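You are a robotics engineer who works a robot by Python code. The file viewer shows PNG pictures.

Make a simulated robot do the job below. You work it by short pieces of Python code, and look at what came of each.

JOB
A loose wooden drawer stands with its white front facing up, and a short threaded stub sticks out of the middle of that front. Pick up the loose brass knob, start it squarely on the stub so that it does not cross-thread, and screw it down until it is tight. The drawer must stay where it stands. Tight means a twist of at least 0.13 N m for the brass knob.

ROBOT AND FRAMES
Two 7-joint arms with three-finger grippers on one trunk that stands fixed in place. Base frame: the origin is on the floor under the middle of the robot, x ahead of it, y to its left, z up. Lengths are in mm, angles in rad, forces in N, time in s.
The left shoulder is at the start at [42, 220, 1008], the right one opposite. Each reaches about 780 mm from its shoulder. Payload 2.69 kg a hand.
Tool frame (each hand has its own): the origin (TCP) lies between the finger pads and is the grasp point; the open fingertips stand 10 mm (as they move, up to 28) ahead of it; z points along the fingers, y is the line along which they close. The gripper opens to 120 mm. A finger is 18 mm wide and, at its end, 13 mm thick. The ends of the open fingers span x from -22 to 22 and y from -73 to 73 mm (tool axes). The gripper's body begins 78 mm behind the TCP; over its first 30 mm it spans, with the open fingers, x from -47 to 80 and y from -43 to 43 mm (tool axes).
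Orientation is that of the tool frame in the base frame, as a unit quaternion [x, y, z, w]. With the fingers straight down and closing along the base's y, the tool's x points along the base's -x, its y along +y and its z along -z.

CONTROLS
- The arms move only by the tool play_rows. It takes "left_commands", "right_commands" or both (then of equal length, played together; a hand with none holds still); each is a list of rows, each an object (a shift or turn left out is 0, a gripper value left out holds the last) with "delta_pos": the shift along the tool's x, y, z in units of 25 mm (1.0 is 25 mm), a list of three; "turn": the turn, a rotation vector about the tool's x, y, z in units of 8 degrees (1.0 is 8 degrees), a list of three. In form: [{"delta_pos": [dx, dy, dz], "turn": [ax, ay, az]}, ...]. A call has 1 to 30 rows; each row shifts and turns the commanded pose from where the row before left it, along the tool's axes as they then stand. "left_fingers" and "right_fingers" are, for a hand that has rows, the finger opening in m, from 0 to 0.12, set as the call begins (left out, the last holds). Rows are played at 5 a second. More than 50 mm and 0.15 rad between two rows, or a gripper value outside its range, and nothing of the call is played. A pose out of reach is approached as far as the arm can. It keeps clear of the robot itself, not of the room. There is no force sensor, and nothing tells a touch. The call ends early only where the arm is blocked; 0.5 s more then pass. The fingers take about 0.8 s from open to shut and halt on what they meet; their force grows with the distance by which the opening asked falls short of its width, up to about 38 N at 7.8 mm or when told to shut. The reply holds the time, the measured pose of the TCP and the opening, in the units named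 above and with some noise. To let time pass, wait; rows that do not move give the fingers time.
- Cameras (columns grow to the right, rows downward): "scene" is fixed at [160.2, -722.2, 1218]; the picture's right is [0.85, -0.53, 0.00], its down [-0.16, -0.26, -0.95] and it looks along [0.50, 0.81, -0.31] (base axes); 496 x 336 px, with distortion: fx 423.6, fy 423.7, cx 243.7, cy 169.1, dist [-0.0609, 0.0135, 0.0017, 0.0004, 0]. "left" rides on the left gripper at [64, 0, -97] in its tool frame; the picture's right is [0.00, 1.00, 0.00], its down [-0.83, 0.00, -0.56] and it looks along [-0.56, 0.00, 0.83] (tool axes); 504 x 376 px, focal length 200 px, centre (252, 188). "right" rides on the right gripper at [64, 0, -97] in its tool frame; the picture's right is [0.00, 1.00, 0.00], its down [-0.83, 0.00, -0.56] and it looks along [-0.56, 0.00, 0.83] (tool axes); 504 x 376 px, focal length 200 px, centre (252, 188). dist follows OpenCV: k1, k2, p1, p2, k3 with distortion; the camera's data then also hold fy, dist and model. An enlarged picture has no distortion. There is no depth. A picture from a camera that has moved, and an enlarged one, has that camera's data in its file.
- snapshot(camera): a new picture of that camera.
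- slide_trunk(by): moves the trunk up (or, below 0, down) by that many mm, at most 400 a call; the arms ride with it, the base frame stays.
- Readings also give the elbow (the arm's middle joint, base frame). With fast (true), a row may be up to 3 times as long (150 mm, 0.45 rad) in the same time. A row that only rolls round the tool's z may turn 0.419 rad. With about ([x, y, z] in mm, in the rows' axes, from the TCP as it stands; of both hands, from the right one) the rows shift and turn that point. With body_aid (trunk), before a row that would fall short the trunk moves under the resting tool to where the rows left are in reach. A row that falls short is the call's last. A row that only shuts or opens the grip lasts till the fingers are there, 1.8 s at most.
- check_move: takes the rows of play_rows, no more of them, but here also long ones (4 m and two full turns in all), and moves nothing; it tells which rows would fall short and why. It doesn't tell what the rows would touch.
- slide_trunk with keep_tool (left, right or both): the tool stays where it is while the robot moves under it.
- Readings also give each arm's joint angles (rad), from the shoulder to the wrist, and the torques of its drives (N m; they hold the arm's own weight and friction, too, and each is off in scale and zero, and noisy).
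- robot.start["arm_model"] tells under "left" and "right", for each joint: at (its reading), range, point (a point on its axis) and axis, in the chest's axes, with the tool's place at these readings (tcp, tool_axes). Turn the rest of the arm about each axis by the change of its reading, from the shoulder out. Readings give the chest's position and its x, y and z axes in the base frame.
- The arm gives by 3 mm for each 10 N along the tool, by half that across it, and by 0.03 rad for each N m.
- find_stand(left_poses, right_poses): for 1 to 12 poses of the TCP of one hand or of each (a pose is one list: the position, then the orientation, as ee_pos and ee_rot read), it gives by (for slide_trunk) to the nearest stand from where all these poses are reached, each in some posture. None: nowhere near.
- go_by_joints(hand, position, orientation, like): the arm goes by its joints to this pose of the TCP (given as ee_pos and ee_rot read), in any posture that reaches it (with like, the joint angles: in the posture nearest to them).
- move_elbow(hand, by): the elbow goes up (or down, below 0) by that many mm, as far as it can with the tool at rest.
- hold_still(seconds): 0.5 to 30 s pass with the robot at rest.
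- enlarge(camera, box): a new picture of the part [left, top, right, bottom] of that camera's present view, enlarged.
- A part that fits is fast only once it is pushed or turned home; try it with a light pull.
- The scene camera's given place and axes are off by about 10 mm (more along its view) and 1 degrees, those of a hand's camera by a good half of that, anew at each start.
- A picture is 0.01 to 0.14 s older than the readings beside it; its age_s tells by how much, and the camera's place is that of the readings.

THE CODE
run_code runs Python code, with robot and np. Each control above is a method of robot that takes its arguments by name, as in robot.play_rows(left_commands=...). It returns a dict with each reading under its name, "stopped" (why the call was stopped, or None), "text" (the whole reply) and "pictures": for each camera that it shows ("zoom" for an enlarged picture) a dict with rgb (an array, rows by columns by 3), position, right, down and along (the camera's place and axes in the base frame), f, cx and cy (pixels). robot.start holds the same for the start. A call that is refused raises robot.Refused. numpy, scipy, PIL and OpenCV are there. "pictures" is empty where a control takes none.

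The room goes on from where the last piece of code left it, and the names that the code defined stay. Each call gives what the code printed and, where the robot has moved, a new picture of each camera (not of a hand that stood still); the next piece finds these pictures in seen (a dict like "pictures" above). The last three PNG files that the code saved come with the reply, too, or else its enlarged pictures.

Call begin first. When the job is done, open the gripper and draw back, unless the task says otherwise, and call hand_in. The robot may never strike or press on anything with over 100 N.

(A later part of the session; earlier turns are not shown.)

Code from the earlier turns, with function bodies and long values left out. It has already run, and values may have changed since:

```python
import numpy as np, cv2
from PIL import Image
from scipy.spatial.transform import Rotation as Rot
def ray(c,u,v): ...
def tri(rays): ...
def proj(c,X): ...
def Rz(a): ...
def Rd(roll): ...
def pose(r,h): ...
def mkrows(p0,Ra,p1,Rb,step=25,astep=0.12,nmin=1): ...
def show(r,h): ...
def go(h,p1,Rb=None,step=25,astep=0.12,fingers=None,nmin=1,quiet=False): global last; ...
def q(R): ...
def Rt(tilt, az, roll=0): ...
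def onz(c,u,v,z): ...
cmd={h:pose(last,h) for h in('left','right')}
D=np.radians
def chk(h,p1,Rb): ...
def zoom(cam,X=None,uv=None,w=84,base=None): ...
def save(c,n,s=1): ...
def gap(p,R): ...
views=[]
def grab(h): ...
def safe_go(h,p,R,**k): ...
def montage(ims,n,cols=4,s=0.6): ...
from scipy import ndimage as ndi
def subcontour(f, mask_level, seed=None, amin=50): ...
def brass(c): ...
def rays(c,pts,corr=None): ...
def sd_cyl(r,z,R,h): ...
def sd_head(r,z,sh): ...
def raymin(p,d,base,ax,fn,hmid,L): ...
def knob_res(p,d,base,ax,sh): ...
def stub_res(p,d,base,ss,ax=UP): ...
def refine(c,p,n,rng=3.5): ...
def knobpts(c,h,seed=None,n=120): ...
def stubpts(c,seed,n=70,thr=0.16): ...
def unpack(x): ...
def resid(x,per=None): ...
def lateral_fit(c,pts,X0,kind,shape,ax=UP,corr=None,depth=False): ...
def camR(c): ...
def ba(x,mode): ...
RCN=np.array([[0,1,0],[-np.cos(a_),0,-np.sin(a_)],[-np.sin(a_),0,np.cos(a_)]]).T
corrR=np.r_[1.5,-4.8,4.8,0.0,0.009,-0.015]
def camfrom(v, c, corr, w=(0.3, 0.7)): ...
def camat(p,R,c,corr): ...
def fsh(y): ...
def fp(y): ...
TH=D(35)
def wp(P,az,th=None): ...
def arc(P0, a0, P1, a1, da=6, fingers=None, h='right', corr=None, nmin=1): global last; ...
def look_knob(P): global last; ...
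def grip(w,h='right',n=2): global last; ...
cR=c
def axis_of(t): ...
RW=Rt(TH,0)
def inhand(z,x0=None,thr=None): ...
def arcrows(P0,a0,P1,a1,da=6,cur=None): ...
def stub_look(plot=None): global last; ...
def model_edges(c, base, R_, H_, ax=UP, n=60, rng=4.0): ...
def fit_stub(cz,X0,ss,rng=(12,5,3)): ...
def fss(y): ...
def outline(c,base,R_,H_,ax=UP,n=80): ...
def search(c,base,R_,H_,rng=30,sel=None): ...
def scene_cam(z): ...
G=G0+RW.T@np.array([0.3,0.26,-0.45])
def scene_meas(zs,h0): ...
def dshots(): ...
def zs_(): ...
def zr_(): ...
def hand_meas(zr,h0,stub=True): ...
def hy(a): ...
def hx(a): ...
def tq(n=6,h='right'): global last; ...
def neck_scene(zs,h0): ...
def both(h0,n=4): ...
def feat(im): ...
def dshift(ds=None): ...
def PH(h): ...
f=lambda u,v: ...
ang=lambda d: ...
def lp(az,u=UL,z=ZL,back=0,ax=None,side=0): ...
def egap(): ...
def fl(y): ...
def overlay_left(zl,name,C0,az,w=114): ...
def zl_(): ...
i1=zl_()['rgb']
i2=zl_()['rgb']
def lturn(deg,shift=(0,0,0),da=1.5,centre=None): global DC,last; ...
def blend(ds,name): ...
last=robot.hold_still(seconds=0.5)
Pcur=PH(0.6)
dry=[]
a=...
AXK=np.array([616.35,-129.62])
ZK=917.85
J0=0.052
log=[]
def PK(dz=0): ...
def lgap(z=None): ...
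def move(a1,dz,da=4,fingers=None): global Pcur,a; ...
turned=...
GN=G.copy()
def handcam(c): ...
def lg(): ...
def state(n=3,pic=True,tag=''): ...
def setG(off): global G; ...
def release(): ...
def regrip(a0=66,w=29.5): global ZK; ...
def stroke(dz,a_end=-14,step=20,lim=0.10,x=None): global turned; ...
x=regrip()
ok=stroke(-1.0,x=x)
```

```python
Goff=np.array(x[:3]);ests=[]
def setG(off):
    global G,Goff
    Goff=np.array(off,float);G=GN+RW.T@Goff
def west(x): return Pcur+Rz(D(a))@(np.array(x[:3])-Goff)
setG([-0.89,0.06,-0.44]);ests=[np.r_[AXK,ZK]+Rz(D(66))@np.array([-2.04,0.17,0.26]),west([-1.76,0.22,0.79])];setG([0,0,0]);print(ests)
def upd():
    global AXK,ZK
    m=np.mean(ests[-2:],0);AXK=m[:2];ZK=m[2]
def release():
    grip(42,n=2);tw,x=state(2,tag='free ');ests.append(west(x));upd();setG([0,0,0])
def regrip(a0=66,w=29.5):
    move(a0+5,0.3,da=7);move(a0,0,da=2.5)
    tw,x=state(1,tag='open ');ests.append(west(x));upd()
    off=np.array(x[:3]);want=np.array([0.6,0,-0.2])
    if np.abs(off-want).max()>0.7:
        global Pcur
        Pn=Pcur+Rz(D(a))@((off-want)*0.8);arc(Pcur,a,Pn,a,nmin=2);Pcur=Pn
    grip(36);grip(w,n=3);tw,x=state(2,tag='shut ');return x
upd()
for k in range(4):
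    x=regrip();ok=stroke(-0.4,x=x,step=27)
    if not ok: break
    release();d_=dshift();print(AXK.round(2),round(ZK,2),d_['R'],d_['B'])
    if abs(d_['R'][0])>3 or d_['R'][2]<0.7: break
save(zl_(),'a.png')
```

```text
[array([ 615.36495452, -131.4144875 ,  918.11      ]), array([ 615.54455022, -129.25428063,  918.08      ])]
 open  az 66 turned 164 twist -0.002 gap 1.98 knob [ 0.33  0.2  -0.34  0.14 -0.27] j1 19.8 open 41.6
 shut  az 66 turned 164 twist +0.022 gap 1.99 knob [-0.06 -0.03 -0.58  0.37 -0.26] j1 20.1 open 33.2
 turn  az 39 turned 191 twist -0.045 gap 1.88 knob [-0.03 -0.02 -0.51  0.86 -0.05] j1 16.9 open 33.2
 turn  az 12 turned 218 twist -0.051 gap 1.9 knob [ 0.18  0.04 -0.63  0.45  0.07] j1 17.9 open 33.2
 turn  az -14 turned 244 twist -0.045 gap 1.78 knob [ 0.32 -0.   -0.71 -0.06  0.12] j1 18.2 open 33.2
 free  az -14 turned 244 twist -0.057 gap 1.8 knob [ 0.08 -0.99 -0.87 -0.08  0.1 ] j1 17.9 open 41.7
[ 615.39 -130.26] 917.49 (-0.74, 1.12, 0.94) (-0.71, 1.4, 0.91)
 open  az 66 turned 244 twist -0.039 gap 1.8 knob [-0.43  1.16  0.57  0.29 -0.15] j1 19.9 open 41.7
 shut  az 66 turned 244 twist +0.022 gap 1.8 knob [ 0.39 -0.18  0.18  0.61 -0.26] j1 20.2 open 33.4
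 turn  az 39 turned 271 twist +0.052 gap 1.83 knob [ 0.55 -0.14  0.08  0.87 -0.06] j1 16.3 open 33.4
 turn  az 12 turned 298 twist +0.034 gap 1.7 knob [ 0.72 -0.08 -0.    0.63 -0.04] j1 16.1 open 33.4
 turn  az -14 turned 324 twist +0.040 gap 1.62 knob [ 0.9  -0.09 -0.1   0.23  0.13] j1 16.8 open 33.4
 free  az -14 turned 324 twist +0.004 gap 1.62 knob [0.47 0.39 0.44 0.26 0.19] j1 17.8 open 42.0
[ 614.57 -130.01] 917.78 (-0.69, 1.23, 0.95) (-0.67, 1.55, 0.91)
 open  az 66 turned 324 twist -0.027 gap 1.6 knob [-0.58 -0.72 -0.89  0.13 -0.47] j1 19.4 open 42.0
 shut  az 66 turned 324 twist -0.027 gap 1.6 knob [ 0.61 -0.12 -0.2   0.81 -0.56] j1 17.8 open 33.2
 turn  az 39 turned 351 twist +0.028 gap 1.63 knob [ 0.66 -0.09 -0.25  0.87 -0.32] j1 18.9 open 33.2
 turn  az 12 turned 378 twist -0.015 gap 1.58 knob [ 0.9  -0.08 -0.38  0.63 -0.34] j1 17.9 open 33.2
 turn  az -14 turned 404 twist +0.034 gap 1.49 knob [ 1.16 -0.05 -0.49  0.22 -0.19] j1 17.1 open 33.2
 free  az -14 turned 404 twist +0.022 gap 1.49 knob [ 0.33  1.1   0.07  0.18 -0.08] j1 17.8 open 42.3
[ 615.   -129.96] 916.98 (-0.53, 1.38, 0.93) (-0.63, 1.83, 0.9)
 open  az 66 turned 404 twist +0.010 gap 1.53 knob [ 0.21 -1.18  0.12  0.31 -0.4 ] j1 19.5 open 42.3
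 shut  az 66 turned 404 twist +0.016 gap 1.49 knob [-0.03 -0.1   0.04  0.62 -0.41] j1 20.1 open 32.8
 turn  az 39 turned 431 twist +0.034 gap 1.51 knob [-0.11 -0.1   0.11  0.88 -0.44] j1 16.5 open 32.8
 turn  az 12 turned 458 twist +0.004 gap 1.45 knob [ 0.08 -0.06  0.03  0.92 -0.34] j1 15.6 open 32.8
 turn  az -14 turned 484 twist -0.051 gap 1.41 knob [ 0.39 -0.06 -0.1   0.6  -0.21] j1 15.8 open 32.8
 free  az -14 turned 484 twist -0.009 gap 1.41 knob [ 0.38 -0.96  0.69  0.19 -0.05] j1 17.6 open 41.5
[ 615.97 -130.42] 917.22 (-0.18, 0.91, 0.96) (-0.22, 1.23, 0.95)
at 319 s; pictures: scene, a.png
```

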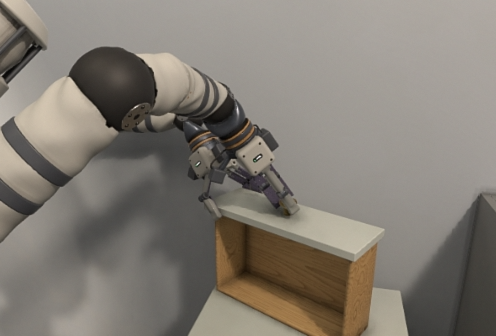

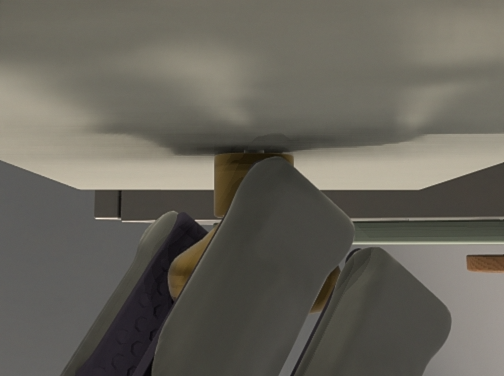

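```python
print(last['right_elbow'],last['left_elbow'],last['right_joint angles'],egap())
for k in range(4):
    x=regrip(w=30.8);ok=stroke(-0.3,x=x,step=16)
    if not ok: break
    release();d_=dshift();print(AXK.round(2),round(ZK,2),d_['R'],d_['B'])
    if abs(d_['R'][0])>3 or d_['R'][2]<0.7: break
print(last['right_elbow'],last['left_elbow'],last['right_joint angles'],egap())
save(zl_(),'a.png')
```

```text
[276.5, -258.9, 1165.3] [327.8, 300.7, 1032.8] [2.766, 0.215, 0.81, 1.382, -1.314, -1.021, 1.236] 118
 open  az 66 turned 484 twist +0.022 gap 1.29 knob [-0.38 -0.04 -0.19  0.1  -0.65] j1 20.0 open 41.5
 shut  az 66 turned 484 twist +0.010 gap 1.31 knob [-0.29 -0.05 -0.39  0.36 -0.72] j1 20.4 open 33.2
 turn  az 50 turned 500 twist +0.004 gap 1.34 knob [-0.44 -0.04 -0.33  0.55 -0.67] j1 19.4 open 33.2
 turn  az 34 turned 516 twist -0.027 gap 1.33 knob [-0.43 -0.05 -0.1   1.01 -0.36] j1 16.3 open 33.2
 turn  az 18 turned 532 twist +0.022 gap 1.27 knob [-0.38  0.02 -0.04  0.76 -0.26] j1 17.6 open 33.2
 turn  az 2 turned 548 twist +0.028 gap 1.2 knob [ 0.08  0.04 -0.24  0.27 -0.16] j1 18.3 open 33.2
 turn  az -14 turned 564 twist -0.002 gap 1.22 knob [ 0.05  0.04 -0.28  0.48 -0.12] j1 18.3 open 33.2
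 free  az -14 turned 564 twist -0.009 gap 1.18 knob [-1.04  0.57 -0.36  0.48  0.  ] j1 17.8 open 42.3
[ 615.55 -130.35] 916.97 (0.0, 1.19, 0.97) (-0.05, 1.4, 0.96)
 open  az 66 turned 564 twist +0.010 gap 1.15 knob [-0.61  0.55  0.69  0.32 -0.71] j1 19.4 open 42.3
 shut  az 66 turned 564 twist -0.002 gap 1.16 knob [ 0.28 -0.11 -0.1   0.39 -0.7 ] j1 19.8 open 33.5
 turn  az 50 turned 580 twist +0.046 gap 1.15 knob [ 0.23 -0.15 -0.08  0.9  -0.66] j1 16.7 open 33.5
 turn  az 34 turned 596 twist -0.021 gap 1.12 knob [ 0.12 -0.06 -0.03  1.01 -0.56] j1 16.0 open 33.5
 turn  az 18 turned 612 twist -0.045 gap 1.12 knob [ 0.25 -0.03 -0.08  0.79 -0.43] j1 16.1 open 33.5
 turn  az 2 turned 628 twist +0.028 gap 1.06 knob [ 0.73 -0.02 -0.28  0.57 -0.31] j1 16.2 open 32.7
 turn  az -14 turned 644 twist -0.002 gap 1.08 knob [ 0.73 -0.03 -0.28  0.42 -0.21] j1 17.5 open 32.7
 free  az -14 turned 644 twist -0.002 gap 1.04 knob [-0.31  0.38 -0.36  0.31 -0.17] j1 17.7 open 41.9
[ 614.68 -130.18] 917.19 (0.0, 1.28, 0.97) (-0.06, 1.49, 0.95)
 open  az 66 turned 644 twist -0.002 gap 1.29 knob [ 0.28 -1.73 -0.03  0.19 -0.62] j1 20.1 open 41.9
 shut  az 66 turned 644 twist -0.002 gap 1.33 knob [ 0.59 -0.11  0.45  0.37 -0.9 ] j1 20.1 open 33.1
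 turn  az 50 turned 660 twist -0.002 gap 1.31 knob [ 0.45 -0.2   0.67  0.8  -0.61] j1 16.9 open 33.1
 turn  az 34 turned 676 twist +0.040 gap 1.26 knob [ 0.22 -0.17  0.94  1.13 -0.6 ] j1 18.0 open 33.1
 turn  az 18 turned 692 twist +0.010 gap 1.19 knob [ 0.22 -0.11  0.93  1.16 -0.62] j1 15.9 open 33.1
 turn  az 2 turned 708 twist -0.009 gap 1.15 knob [ 0.93 -0.13  0.63  0.59 -0.54] j1 17.6 open 33.1
 turn  az -14 turned 724 twist +0.034 gap 1.26 knob [ 1.19 -0.31  0.72  0.64 -0.59] j1 17.1 open 33.1
 free  az -14 turned 724 twist +0.016 gap 1.16 knob [ 0.92 -0.17  0.78  0.63 -0.54] j1 17.6 open 41.8
[ 616.07 -130.46] 917.07 (-0.06, 1.1, 0.96) (-0.03, 1.26, 0.96)
 open  az 66 turned 724 twist -0.015 gap 1.13 knob [-0.13  1.03 -0.52 -0.34 -1.01] j1 19.7 open 41.8
 shut  az 66 turned 724 twist +0.004 gap 1.15 knob [ 0.3  -0.12 -0.02 -0.08 -0.97] j1 19.5 open 33.0
 turn  az 50 turned 740 twist +0.034 gap 1.14 knob [-1.25 -0.02  0.49  0.62 -0.88] j1 18.3 open 32.8
 turn  az 34 turned 756 twist +0.065 gap 1.14 knob [-0.76 -0.02  0.77  1.03 -0.58] j1 17.9 open 32.8
 turn  az 18 turned 772 twist +0.156 gap 1.15 knob [ 0.5  -0.26  0.71  0.87 -0.67] j1 17.8 open 33.0
 again az 18 turned 772 twist +0.098 gap 1.15 knob [ 0.5  -0.25  0.72  0.86 -0.67] j1 17.8 open 33.0
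 turn  az 2 turned 788 twist +0.052 gap 1.12 knob [-0.84  0.02  0.42  1.06 -0.62] j1 17.3 open 32.8
 turn  az -14 turned 804 twist -0.002 gap 1.19 knob [-1.23  0.06  0.27  0.7  -0.45] j1 17.4 open 32.8
 free  az -14 turned 804 twist -0.039 gap 1.14 knob [-0.25 -0.13  0.18  0.68 -0.4 ] j1 17.6 open 41.9
[ 614.99 -130.13] 916.6 (-0.7, 1.56, 0.92) (-0.67, 1.96, 0.85)
[272.7, -264.5, 1168.9] [325.0, 297.1, 1032.7] [2.761, 0.209, 0.794, 1.396, -1.325, -1.009, 1.253] 122
at 410 s; pictures: scene, a.png
```

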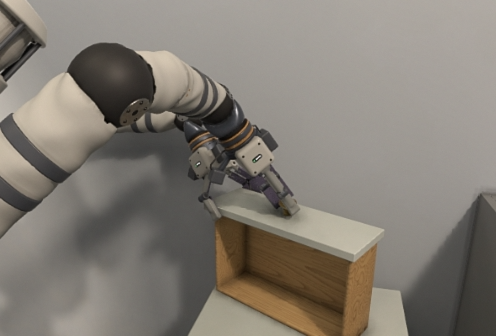

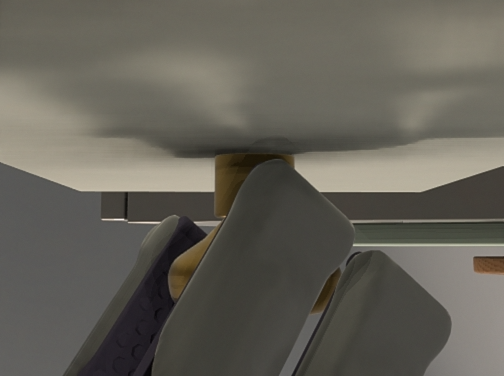

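```python
move(50,0.3,da=6);state(2,tag='open ')
def crop(im,l,t,r,b,s,gain=1.5): return np.clip(cv2.resize(im[t:b,l:r],None,fx=s,fy=s,interpolation=cv2.INTER_CUBIC)*gain,0,255).astype(np.uint8)
Lnow=np.mean([zl_()['rgb'] for i in range(3)],0).astype(np.uint8)
save(np.vstack([crop(i2,190,125,315,185,8),crop(Lnow,190,125,315,185,8)]),'a.png')
zs=zs_();print(neck_scene(zs,1)[0]);save(np.hstack([crop(zs['rgb'],195,140,295,260,5,1.2),crop(views[0]['knob']['rgb'],193,150,293,270,5,1.2)]),'b.png')
zr=robot.enlarge(camera='right',box=[208,115,292,178])['pictures']['zoom'];save(zr,'c.png',2)
```

```text
open  az 50 turned 804 twist +0.022 gap 1.19 knob [-0.76  0.09 -0.38  0.2  -0.95] j1 19.1 open 41.9
{'neck_r': -0.95, 'neck_h': -0.35, 's': 0.99}
at 413 s; pictures: scene, right, a.png, b.png, c.png
```

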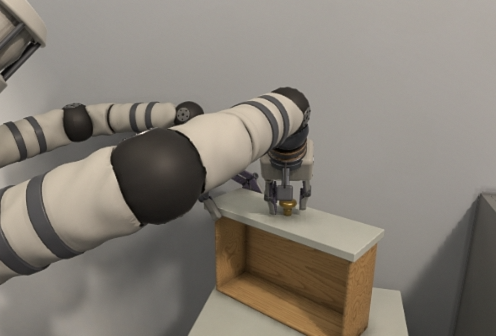

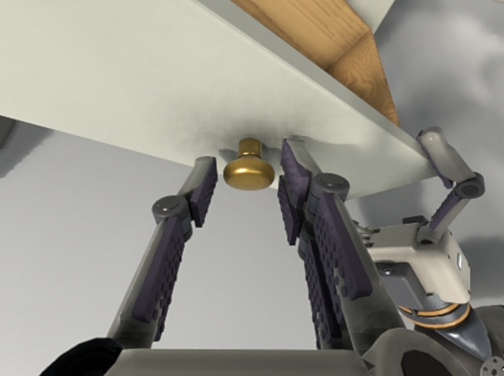

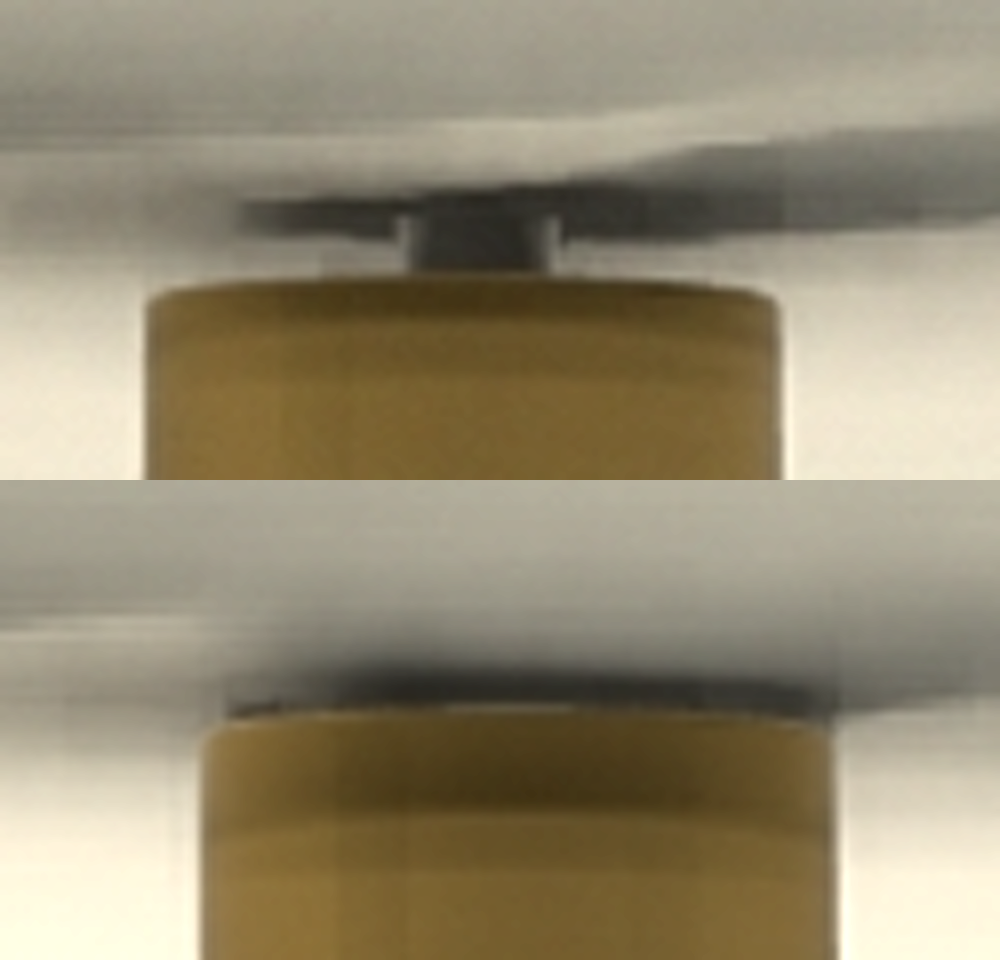

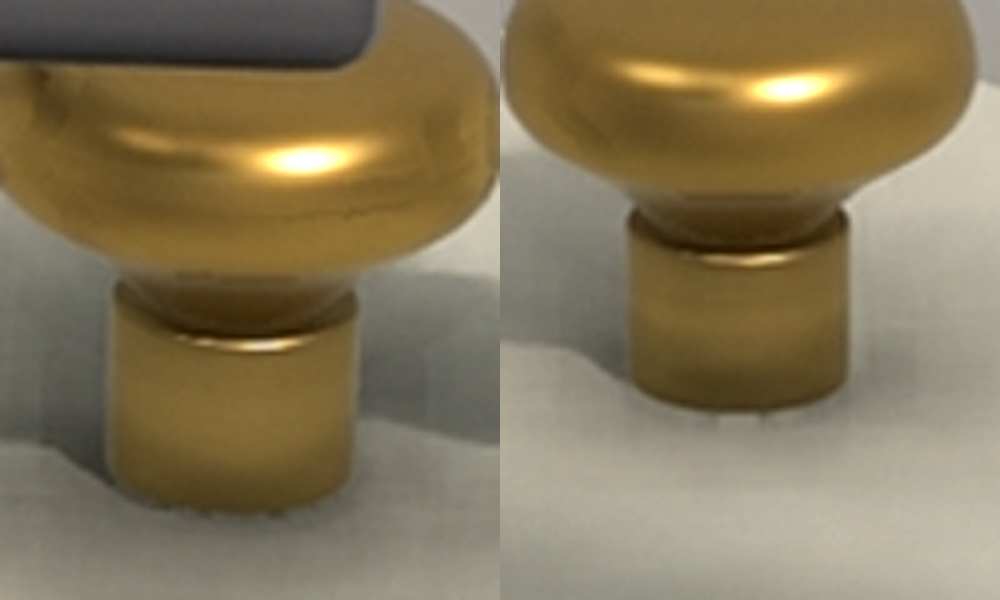

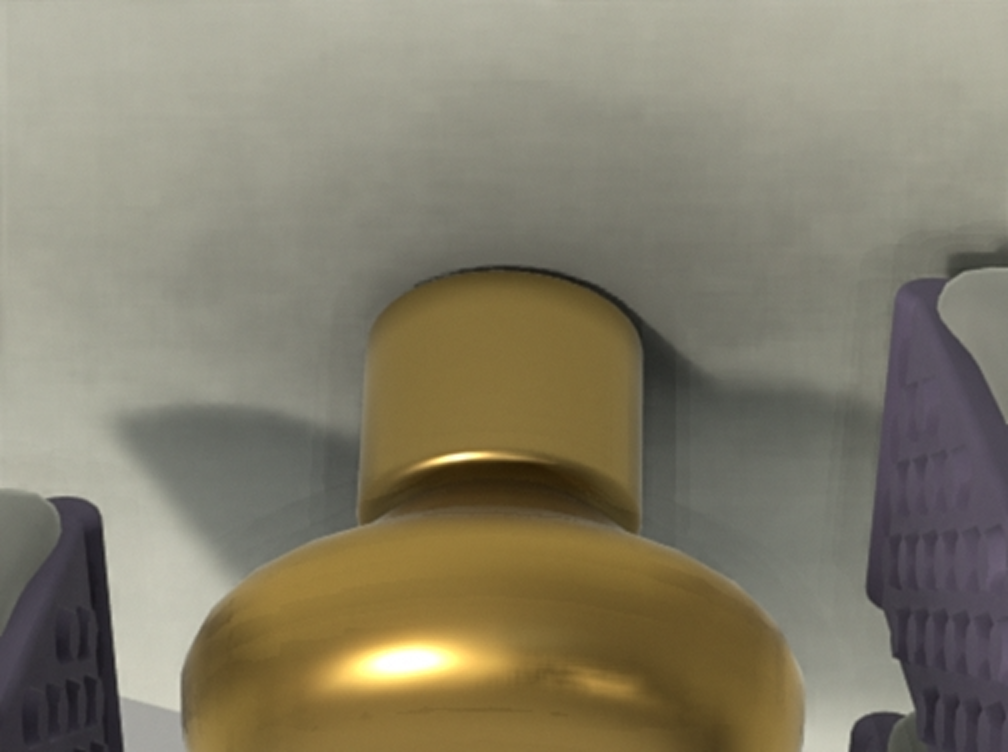

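```python
def edge1(prof,lo,hi,sign):
    g=sign*np.gradient(ndi.gaussian_filter1d(prof,0.8));i=lo+g[lo:hi].argmax();w=np.clip(g[i-2:i+3],0,None);return float((w*np.arange(i-2,i+3)).sum()/w.sum())
def wide(): return robot.enlarge(camera='left',box=[200,195,312,279])['pictures']['zoom']
zw=wide();save(zw,'a.png',2.5);print(zw['f'],zw['cx'],zw['cy'])
def farline(im):
    g=im.astype(np.float32).mean(2);us=np.r_[95:125:3,375:410:3];vs=[edge1(g[:,u-1:u+2].mean(1),180,205,-1) for u in us];k=np.polyfit(us,vs,1);return np.degrees(k[0]).round(2),np.polyval(k,252).round(2)
def neckline(im,r0):
    im=im.astype(np.float32);rb=im[...,2];rows=np.arange(r0+8,r0+32,2)
    L=[edge1(rb[r-1:r+2].mean(0),200,230,-1) for r in rows];R=[edge1(rb[r-1:r+2].mean(0),278,305,1) for r in rows]
    c=(np.array(L)+R)/2;return np.degrees(-np.polyfit(rows,c,1)[0]).round(2),c.mean().round(1),(np.array(R)-L).mean().round(1)
for nm,im in(('before',i2),('now',Lnow)):
    r=lgap({'rgb':im});print(nm,r,'far edge',farline(im),'neck',neckline(im,int(r[1])))
save(np.vstack([i2,Lnow]),'b.png',1.6)
```

```text
896.7 234.1 -31.3
before (1.95, 159.2, 193.4, 73) far edge (np.float64(1.93), np.float64(188.78)) neck (np.float64(0.02), np.float64(247.4), np.float64(79.2))
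now (1.03, 153.3, 192.1, 75) far edge (np.float64(1.96), np.float64(187.35)) neck (np.float64(-0.11), np.float64(254.4), np.float64(79.1))
at 413 s; pictures: a.png, b.png
```

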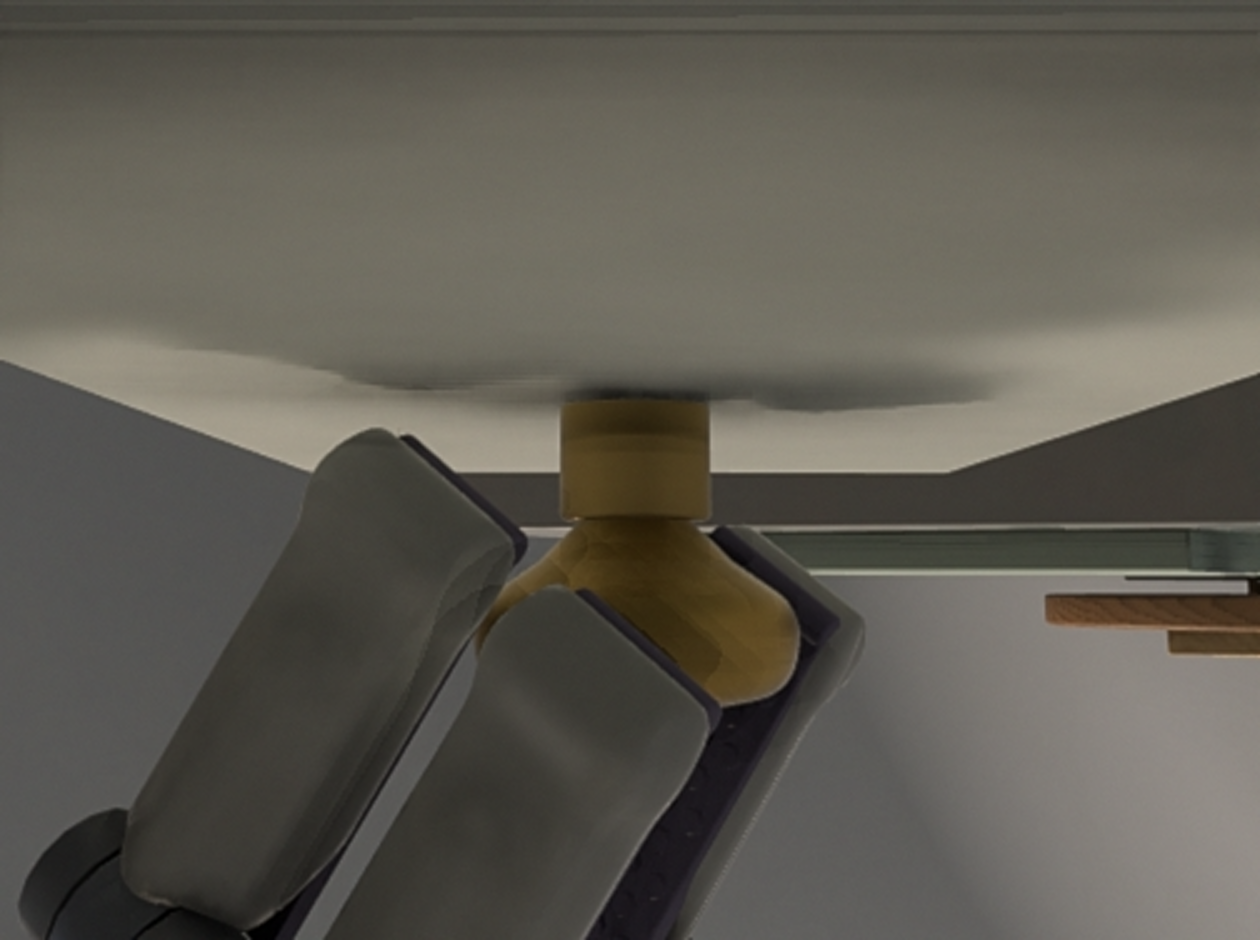

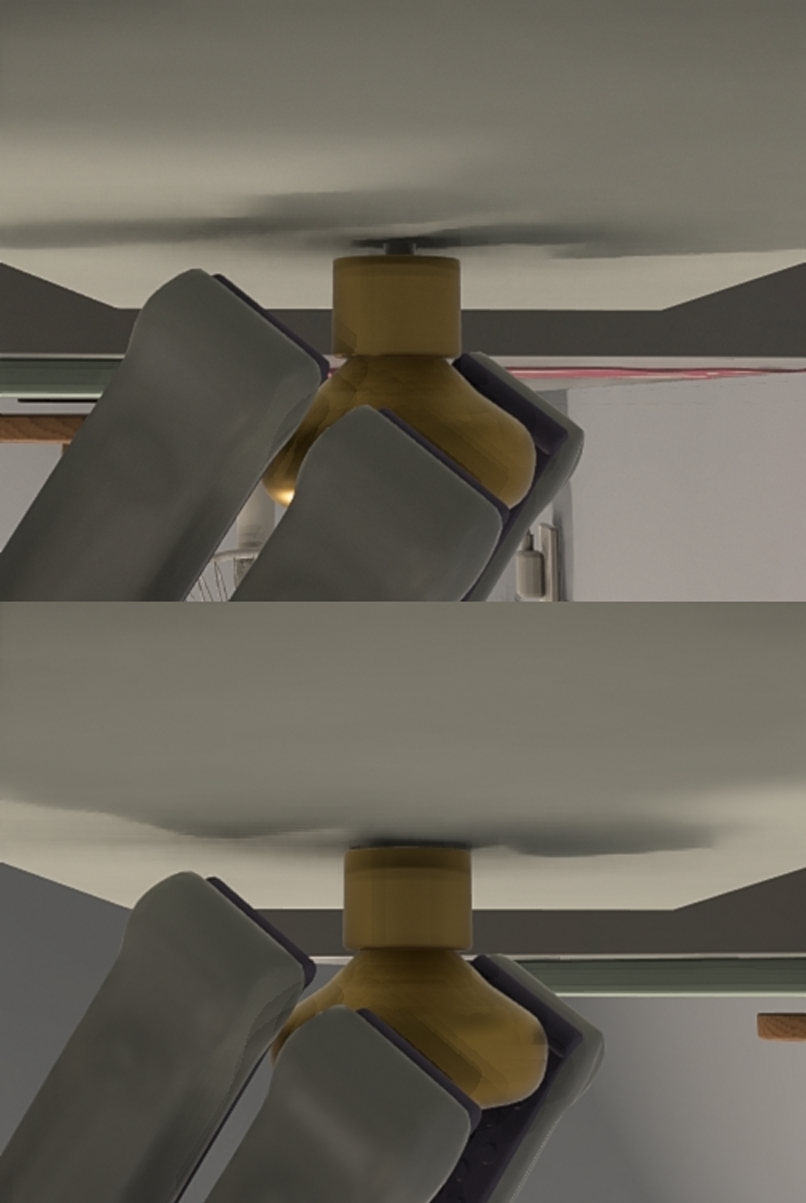

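```python
def wgap(n=2):
    im=np.mean([wide()['rgb'] for i in range(n)],0).astype(np.float32);g=im.mean(2);rb=im[...,0]-im[...,2];b=rb/(im[...,0]+im[...,2]+20)
    cols=np.nonzero(b[166:170].mean(0)[210:300]>0.27)[0]+210
    if len(cols)<10: return None
    vf=edge1(rb[:,cols[2:-2]].mean(1),148,170,1)
    us=np.arange(14,44,2);vl=np.mean([edge1(g[:,u-1:u+2].mean(1),135,180,-1) for u in us])
    us=np.arange(464,494,2);vr=np.mean([edge1(g[:,u-1:u+2].mean(1),135,180,-1) for u in us])
    return round((vf-(vl+vr)/2)/3.78+WG0,2)
WG0=0;g0=wgap();WG0=1.12-g0;print(g0,wgap(),wgap(),wgap())
def state(n=3,pic=True,tag=''):
    j7=last['right_joint torques'][6]
    t=tq(n);tw=(t[6]-J0)/np.cos(TH);x,e=inhand(zr_()) if pic else (None,0);g=wgap();log.append((turned,a,tw,g))
    print(f' {tag} az {a:.0f} turned {turned:.0f} twist first {(j7-J0)/np.cos(TH):+.2f} mean {tw:+.3f} gap {g} knob {x} tq {t[:6].round(1)} open {last["right_opening"]}');return tw,x
x=regrip(a0=62,w=29.3);setG(x[:3])
for i in range(6):
    turned+=6;move(a-6,-0.2,da=2);tw,_=state(3,tag='turn ')
    if tw>0.2: break
save(zr_(),'a.png')
```

```text
1.2 1.13 1.13 1.12
 open  az 62 turned 804 twist first +0.03 mean -0.039 gap 1.14 knob [-0.82  0.6   0.64  0.23 -0.98] tq [19.9 -1.   5.7 -2.4  0.6  0.7] open 41.9
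 shut  az 62 turned 804 twist first +0.06 mean +0.034 gap 1.14 knob [ 0.25 -0.07 -0.23  0.28 -0.98] tq [19.9  0.   5.7 -3.   0.3  1. ] open 33.5
 turn  az 56 turned 810 twist first +0.16 mean +0.107 gap 1.12 knob [-0.46 -0.09 -0.17  0.37 -1.14] tq [19.3 -0.3  5.9 -2.8  0.4  0.8] open 33.5
 turn  az 50 turned 816 twist first +0.16 mean +0.128 gap 1.12 knob [-1.29  0.06 -0.08  0.46 -0.6 ] tq [17.5  0.5  4.9 -2.9  0.2  0.1] open 32.5
 turn  az 44 turned 822 twist first +0.14 mean +0.132 gap 1.12 knob [-0.81  0.02 -0.04  0.42 -0.74] tq [18.1  0.3  5.3 -3.6 -0.   0.3] open 32.8
 turn  az 38 turned 828 twist first +0.18 mean +0.111 gap 1.12 knob [-0.7   0.02  0.01  0.89 -0.76] tq [17.9  0.4  5.5 -4.4 -0.2  0.4] open 32.8
 turn  az 32 turned 834 twist first +0.13 mean +0.074 gap 1.13 knob [-0.81 -0.02  0.01  0.45 -0.94] tq [18.2 -0.8  6.  -4.1 -0.1  0.9] open 33.2
 turn  az 26 turned 840 twist first +0.12 mean +0.111 gap 1.11 knob [-1.16  0.03  0.03  0.71 -0.94] tq [17.4 -0.   5.2 -4.5 -0.2  0.4] open 32.8
at 435 s; pictures: scene, right, a.png
```

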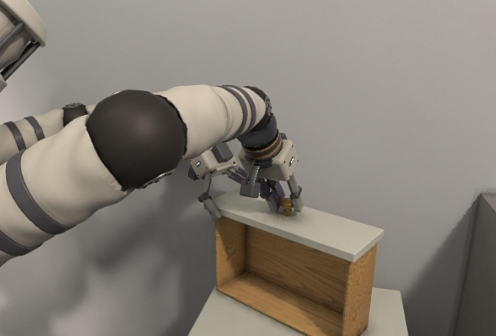

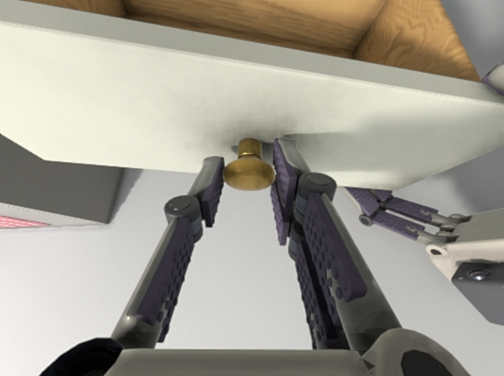

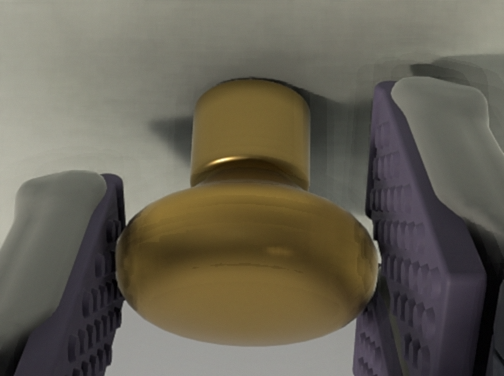

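```python
grip(44,n=2);setG([0,0,0]);move(22,0.5,da=4);move(22,35);grip(120)
qhome=last['right_joint angles'];print(qhome,last['right_elbow'])
def campose(t,az,dist,zc):
    R=Rt(D(t),D(az));cpos=np.array([64,0,-97.])+RCN@corrR[:3]
    return np.r_[AXK,zc]-hx(az)*dist-R@cpos,R
p,R=campose(77,19,125,893.7+30);print(p)
print(chk('right',p,R))
safe_go('right',p,R,step=12,astep=0.07);print(last['right_elbow'],egap())
```

```text
[2.704, 0.496, 0.998, 1.389, -1.182, -0.944, 0.391] [261.3, -339.1, 1150.2]
[ 593.90339722 -139.00992897  967.0242839 ]
every row is in reach
right t 441.4 pos [ 592.9 -138.3  968.8] z [ 0.92   0.323 -0.223] roll -23.1 open 119.5 q [2.424, 0.887, 1.159, 2.032, -2.803, -0.721, 1.578] tq [14.8, -0.53, 7.23, -1.92, -1.08, 0.01, 0.09] stopped None
[238.8, -429.7, 1061.3] 117
at 441 s; pictures: scene, right
```

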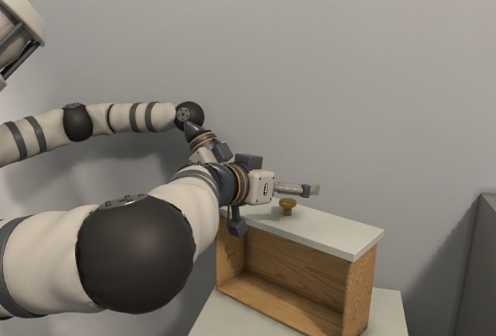

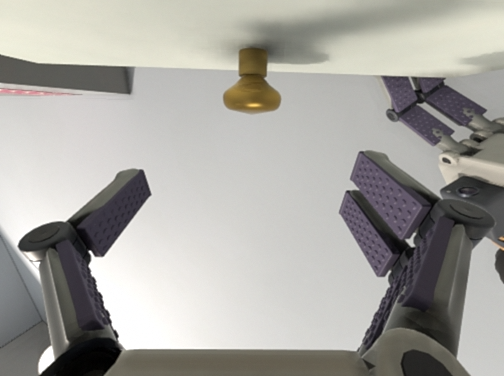

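```python
ims=[]
for hh in (6,1.5):
    p,R=campose(77,19,120,893.7+hh);safe_go('right',p,R,step=6,astep=0.07,quiet=True);last=robot.hold_still(seconds=0.5)
    uv=proj(camat(p,R,cR,corrR),np.r_[AXK,893.7+8]);z=zoom('right',uv=uv,base=cR,w=84);ims.append(z)
save(np.vstack([crop(z['rgb'],0,40,504,250,2.2,1.0) for z in ims]),'a.png');print(ims[-1]['f'],ims[-1]['cx'],ims[-1]['cy'])
```

```text
1195.6 258.0 567.0
at 444 s; pictures: scene, right, a.png
```

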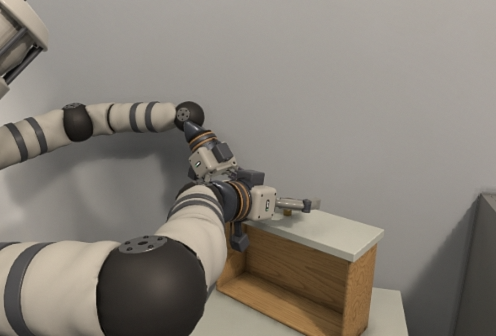

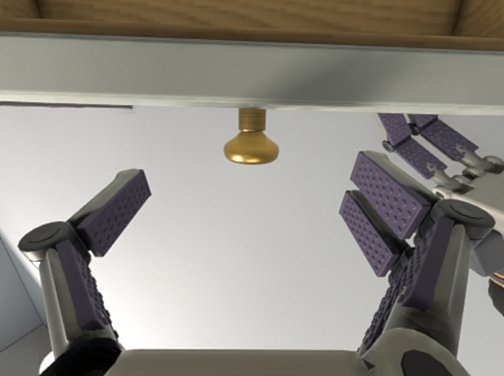

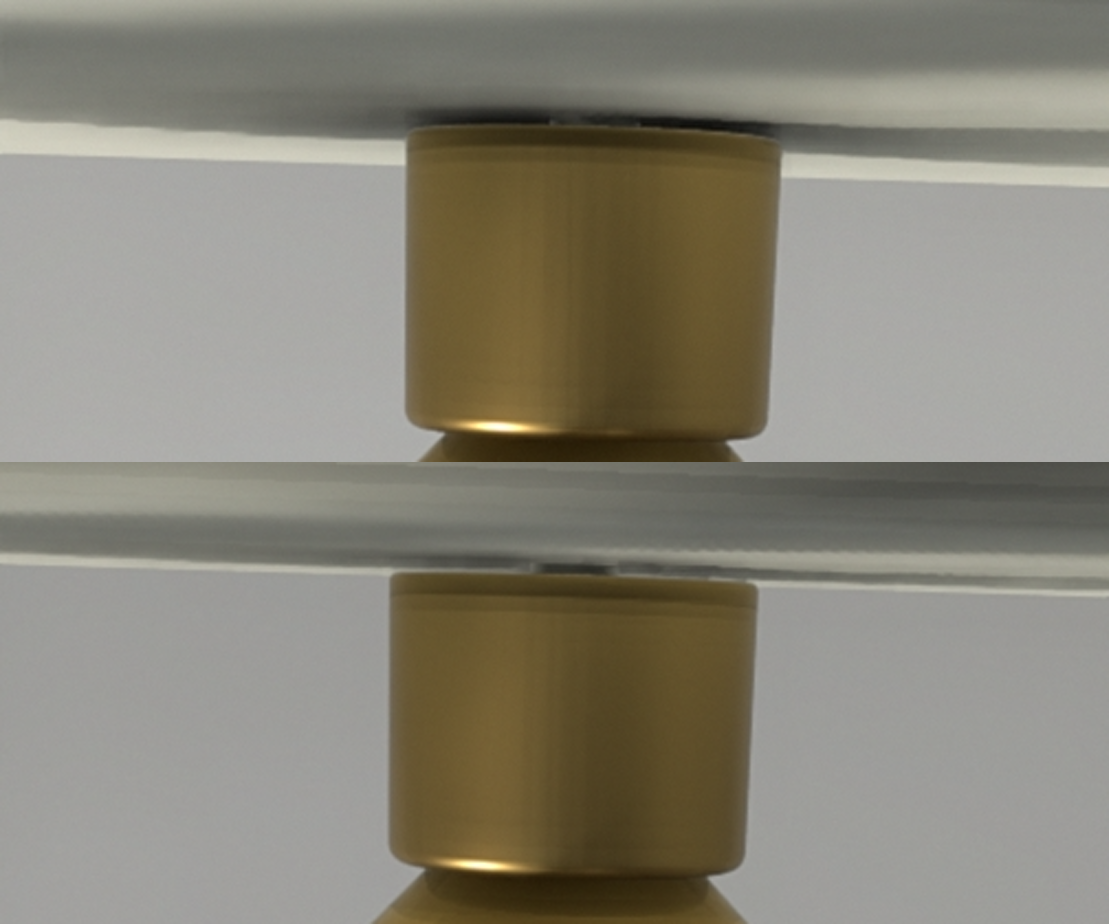

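```python
ims=[]
for hh in (0.3,-0.8,-1.8):
    p,R=campose(77,19,120,893.7+hh);safe_go('right',p,R,step=6,astep=0.07,quiet=True,nmin=2);last=robot.hold_still(seconds=0.5)
    im=np.mean([robot.enlarge(camera='right',box=[210,85,294,148])['pictures']['zoom']['rgb'] for i in range(3)],0).astype(np.uint8);ims.append(im)
save(np.vstack([crop(im,140,105,370,175,5,1.2) for im in ims]),'a.png')
```

```text
at 448 s; pictures: scene, right, a.png
```

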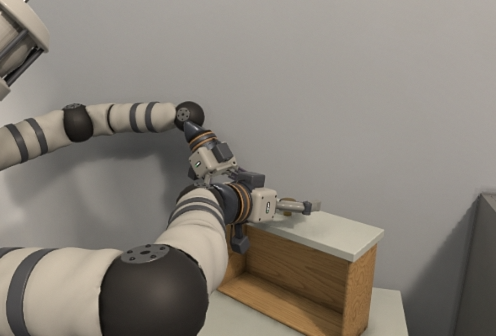

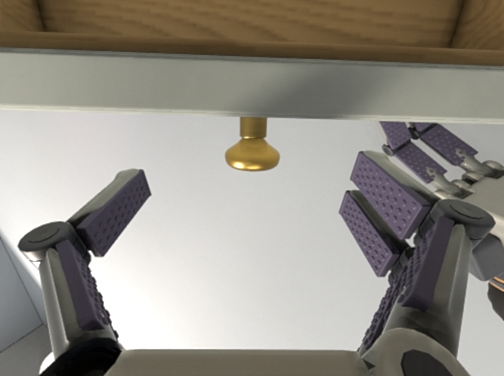

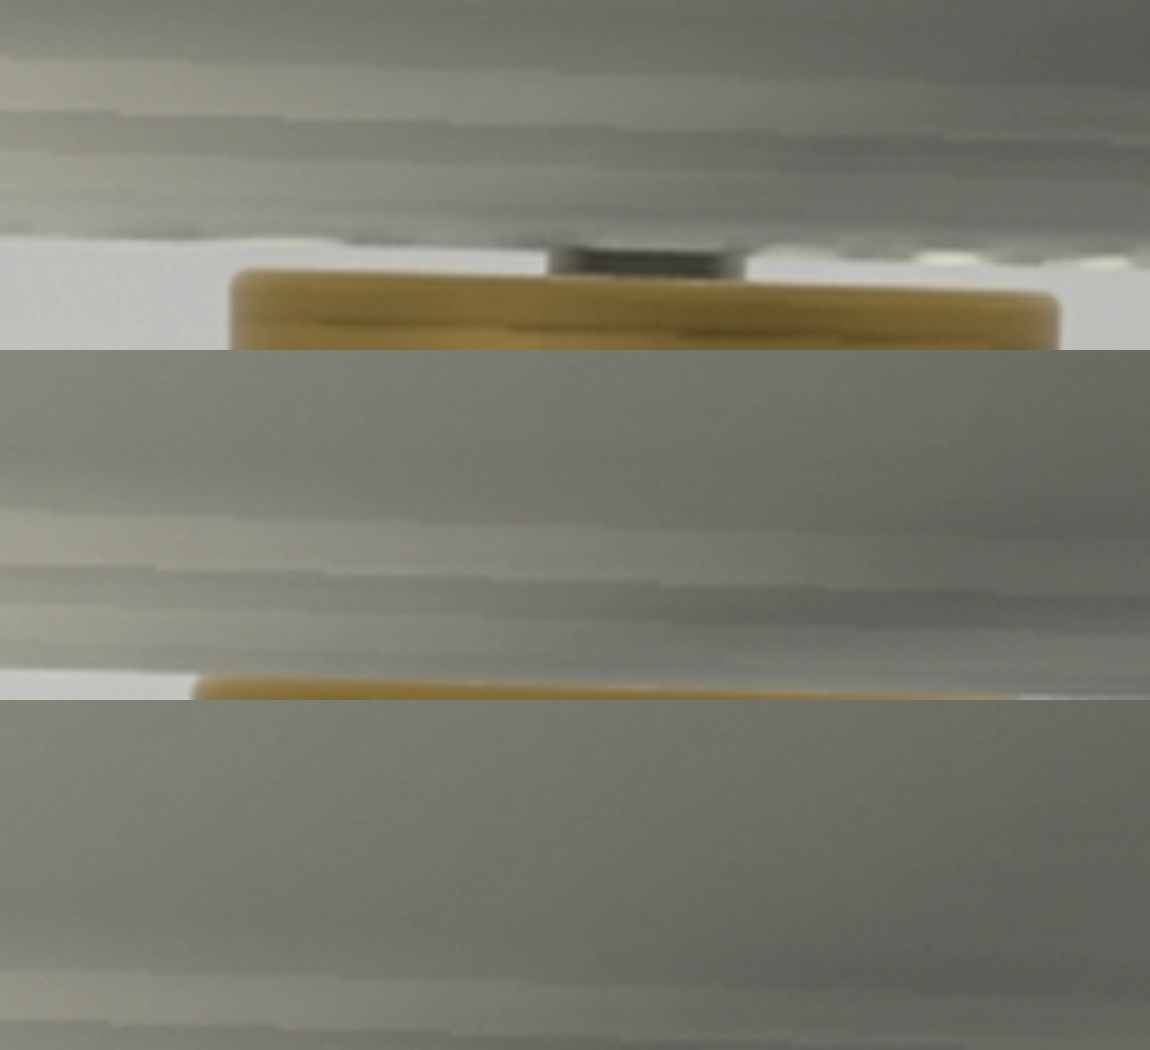

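```python
edge0=ims[0]
p,R=campose(77,19,125,893.7+32);safe_go('right',p,R,step=8,quiet=True)
safe_go('right',*wp(PK(35),22),step=12,astep=0.07);Pcur=PK(35);a=22
grip(46);move(30,12);move(35,1.5,da=3);state(1,tag='open ');move(52,0.3,da=3);move(46,0,da=2)
tw,x=state(6,tag='open ');print(last['right_elbow'],last['right_joint angles'],egap());print(dshift())
```

```text
right t 451.8 pos [ 604.  -134.8  970. ] z [ 0.535  0.211 -0.818] roll -23.0 open 119.5 q [2.597, 0.543, 1.239, 1.372, -1.342, -1.094, 0.421] tq [18.4, -1.23, 5.79, -3.37, -0.35, 0.77, 0.1] stopped None
 open  az 35 turned 840 twist first -0.01 mean -0.002 gap 1.1 knob [ 0.75  0.49 -1.72  0.52 -0.92] tq [18.1 -0.7  6.5 -3.1 -0.1  0.9] open 45.8
 open  az 46 turned 840 twist first +0.03 mean -0.005 gap 1.11 knob [-0.32  1.18  0.1   0.03 -0.99] tq [18.8 -0.6  6.4 -2.6  0.2  0.9] open 45.8
[286.9, -363.6, 1085.2] [2.403, 0.6, 1.325, 1.248, -1.148, -1.066, -0.216] 121
{'R': (-0.45, 1.43, 0.93), 'L': (3.28, 8.31, 0.17), 'B': (-0.53, 2.14, 0.89)}
at 461 s; pictures: scene, right, 1179_zoom.png, 1180_zoom.png, 1181_zoom.png
```

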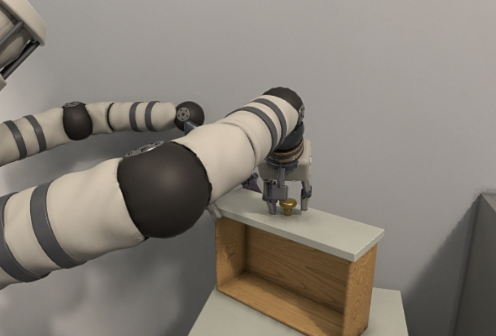

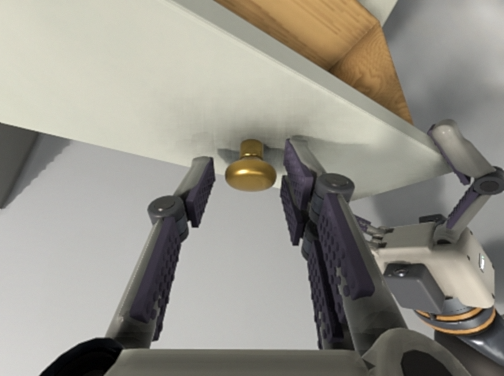

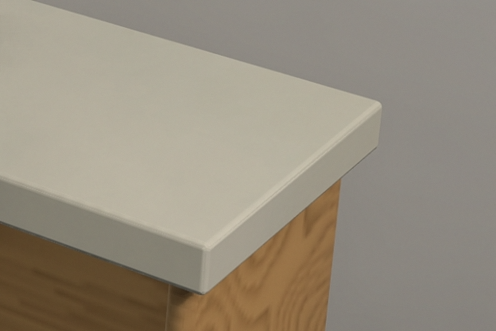

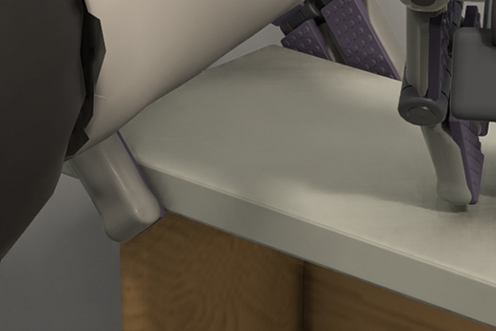

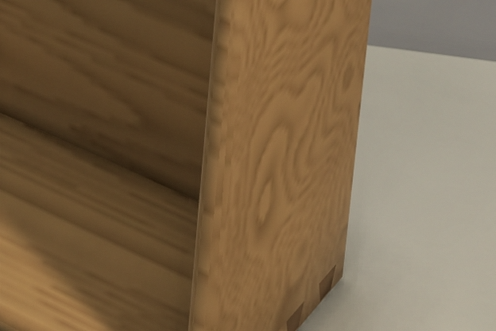

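```python
def oerr(): 
    p,R=pose(last,'right');return Rot.from_matrix(cmd['right'][1].T@R).as_rotvec(),cmd['right'][1].T@(p-cmd['right'][0])
E=[]
for a1 in(50,54,50,46):
    move(a1,0.3,da=2);last=robot.hold_still(seconds=0.5);e,dp=oerr();E.append(e);print(np.degrees(e).round(2),dp.round(1))
e=np.mean(E,0)
cmd['right']=(cmd['right'][0],cmd['right'][1]@Rot.from_rotvec(e).as_matrix())
move(46,0.3);last=robot.hold_still(seconds=0.5);print(np.degrees(oerr()[0]).round(2))
tw,x=state(4,tag='open ')
```

```text
[ 0.73  0.13 -0.89] [-0.8 -2.  -0.7]
[ 0.7   0.34 -0.86] [-0.8 -1.5 -1.2]
[ 0.69  0.26 -0.83] [-0.7 -0.  -2. ]
[ 0.68  0.27 -1.01] [-0.7 -0.6 -1.8]
[-0.12  0.03  0.27]
 open  az 46 turned 840 twist first +0.02 mean +0.034 gap 1.1 knob [-0.29  0.52  0.08  0.43  0.16] tq [18.7 -0.6  6.5 -2.5  0.2  0.9] open 45.8
at 469 s; pictures: scene, 1197_zoom.png, 1198_zoom.png, 1199_zoom.png
```

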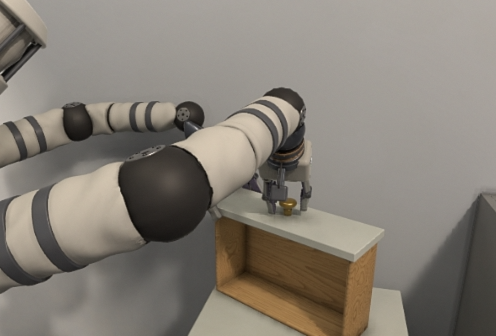

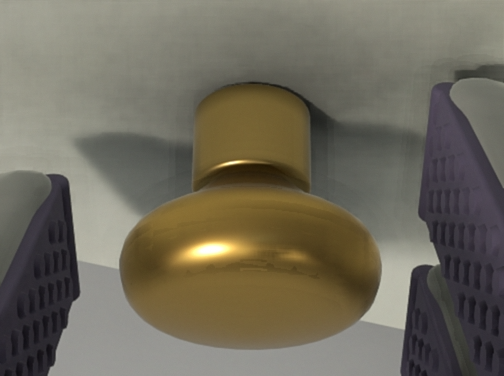

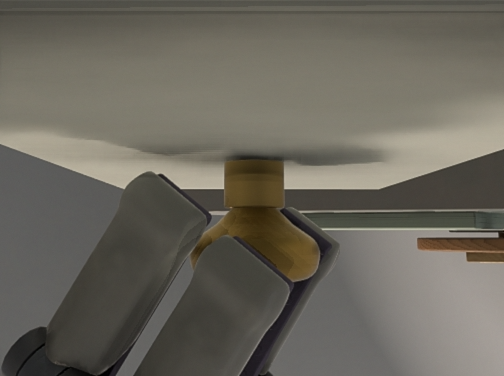

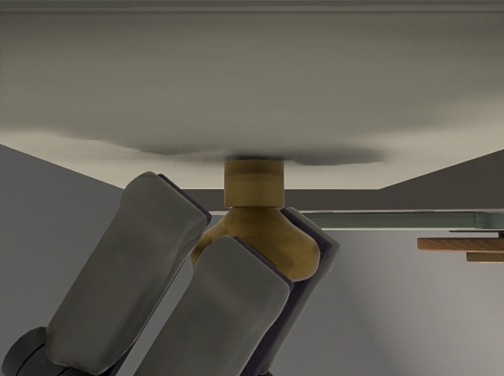

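```python
w_=west(x);AXK=w_[:2];ZK=w_[2];move(46,0);tw,x=state(2,tag='open ')
grip(36);grip(31,n=2);grip(27,n=3);tw,x=state(6,tag='shut ');print('left',tq(3,'left'))
setG(x[:3])
for i in range(8):
    turned+=3;move(a-3,-0.1,da=1.5);tw,_=state(4,tag='turn ');print('     left j7',last['left_joint torques'][6])
    if tw>0.26: break
print(dshift());save(zr_(),'a.png')
```

```text
open  az 46 turned 840 twist first +0.06 mean -0.033 gap 1.11 knob [ 0.02 -0.45  0.07  0.37  0.15] tq [18.6 -0.7  6.3 -2.5  0.2  0.9] open 45.8
 shut  az 46 turned 840 twist first +0.01 mean +0.022 gap 1.11 knob [-0.15 -0.12  0.24  0.69  0.25] tq [18.6 -0.9  6.5 -2.3  0.3  0.9] open 32.9
left [15.757 -0.09   7.107 -1.387  0.367  1.003  0.107]
 turn  az 43 turned 843 twist first +0.16 mean +0.129 gap 1.11 knob [-0.92  0.03  0.22  0.7   0.45] tq [18.7  0.2  6.2 -2.6  0.1  0.7] open 32.8
     left j7 -0.01
 turn  az 40 turned 846 twist first +0.28 mean +0.166 gap 1.12 knob [-1.67  0.08  0.29  0.86  0.41] tq [18.7 -0.2  6.2 -3.1  0.1  0.7] open 32.3
     left j7 0.37
 turn  az 37 turned 849 twist first +0.30 mean +0.260 gap 1.11 knob [-1.27  0.09  0.29  0.56  0.48] tq [17.7  0.7  5.4 -3.2 -0.1  0.2] open 33.0
     left j7 0.13
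{'R': (-1.49, 2.17, 0.79), 'L': (-3.52, -1.58, 0.29), 'B': (-1.23, 2.81, 0.68)}
at 487 s; pictures: scene, right, a.png
```

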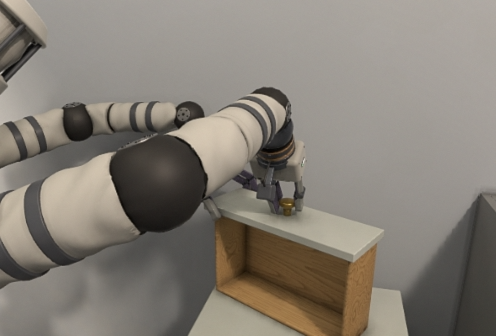

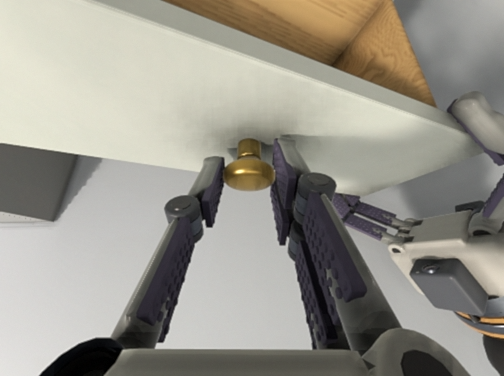

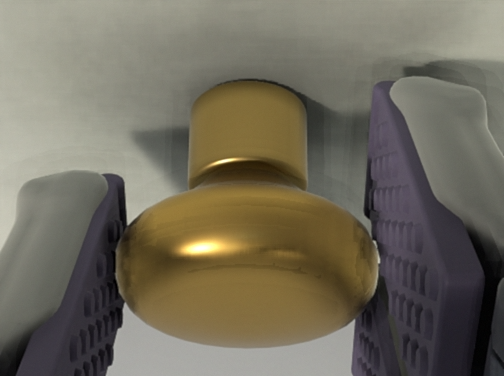

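```python
grip(44,n=3);setG([0,0,0]);tw,x=state(3,tag='free ');print(dshift())
import os,glob
fs=sorted(glob.glob('*_zoom.png'),key=lambda s:int(s.split('_')[0]));print(len(fs),fs[:2],fs[-2:])
def z1gap(im):
    im=im.astype(np.float32);g=im.mean(2);rb=im[...,0]-im[...,2];b=rb/(im[...,0]+im[...,2]+20)
    cols=np.nonzero(b[161:165].mean(0)[200:310]>0.27)[0]+200
    if len(cols)<12: return None
    vf=edge1(rb[:,cols[3:-3]].mean(1),140,168,1)
    vl=np.mean([edge1(g[:,u-1:u+2].mean(1),152,192,-1) for u in range(4,24,2)]);vr=np.mean([edge1(g[:,u-1:u+2].mean(1),152,192,-1) for u in range(481,501,2)])
    return round((vf-(vl+vr)/2)/5.04,2),len(cols)
ser=[]
for f_ in fs:
    im=np.array(Image.open(f_).convert('RGB'))
    if im.shape[:2]!=(376,504): continue
    fl_=im.astype(np.float32);b=(fl_[...,0]-fl_[...,2])/(fl_[...,0]+fl_[...,2]+20)
    if b[:140].max()>0.3 or b[160:166,215:290].max()<0.3 or fl_[:100].std()>14: continue
    r=z1gap(im)
    if r: ser.append((int(f_.split('_')[0]),)+r)
print(len(ser),len(log));print(ser)
```

```text
free  az 37 turned 849 twist first +0.01 mean -0.002 gap 1.11 knob [0.   0.46 0.06 0.31 0.32] tq [18.2 -0.8  6.5 -3.   0.   0.9] open 44.2
{'R': (-1.57, 2.1, 0.8), 'L': (-3.63, -1.52, 0.27), 'B': (-1.34, 2.67, 0.7)}
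0 [] []
0 84
[]
at 489 s; pictures: scene, right, 1258_zoom.png, 1259_zoom.png, 1260_zoom.png
```

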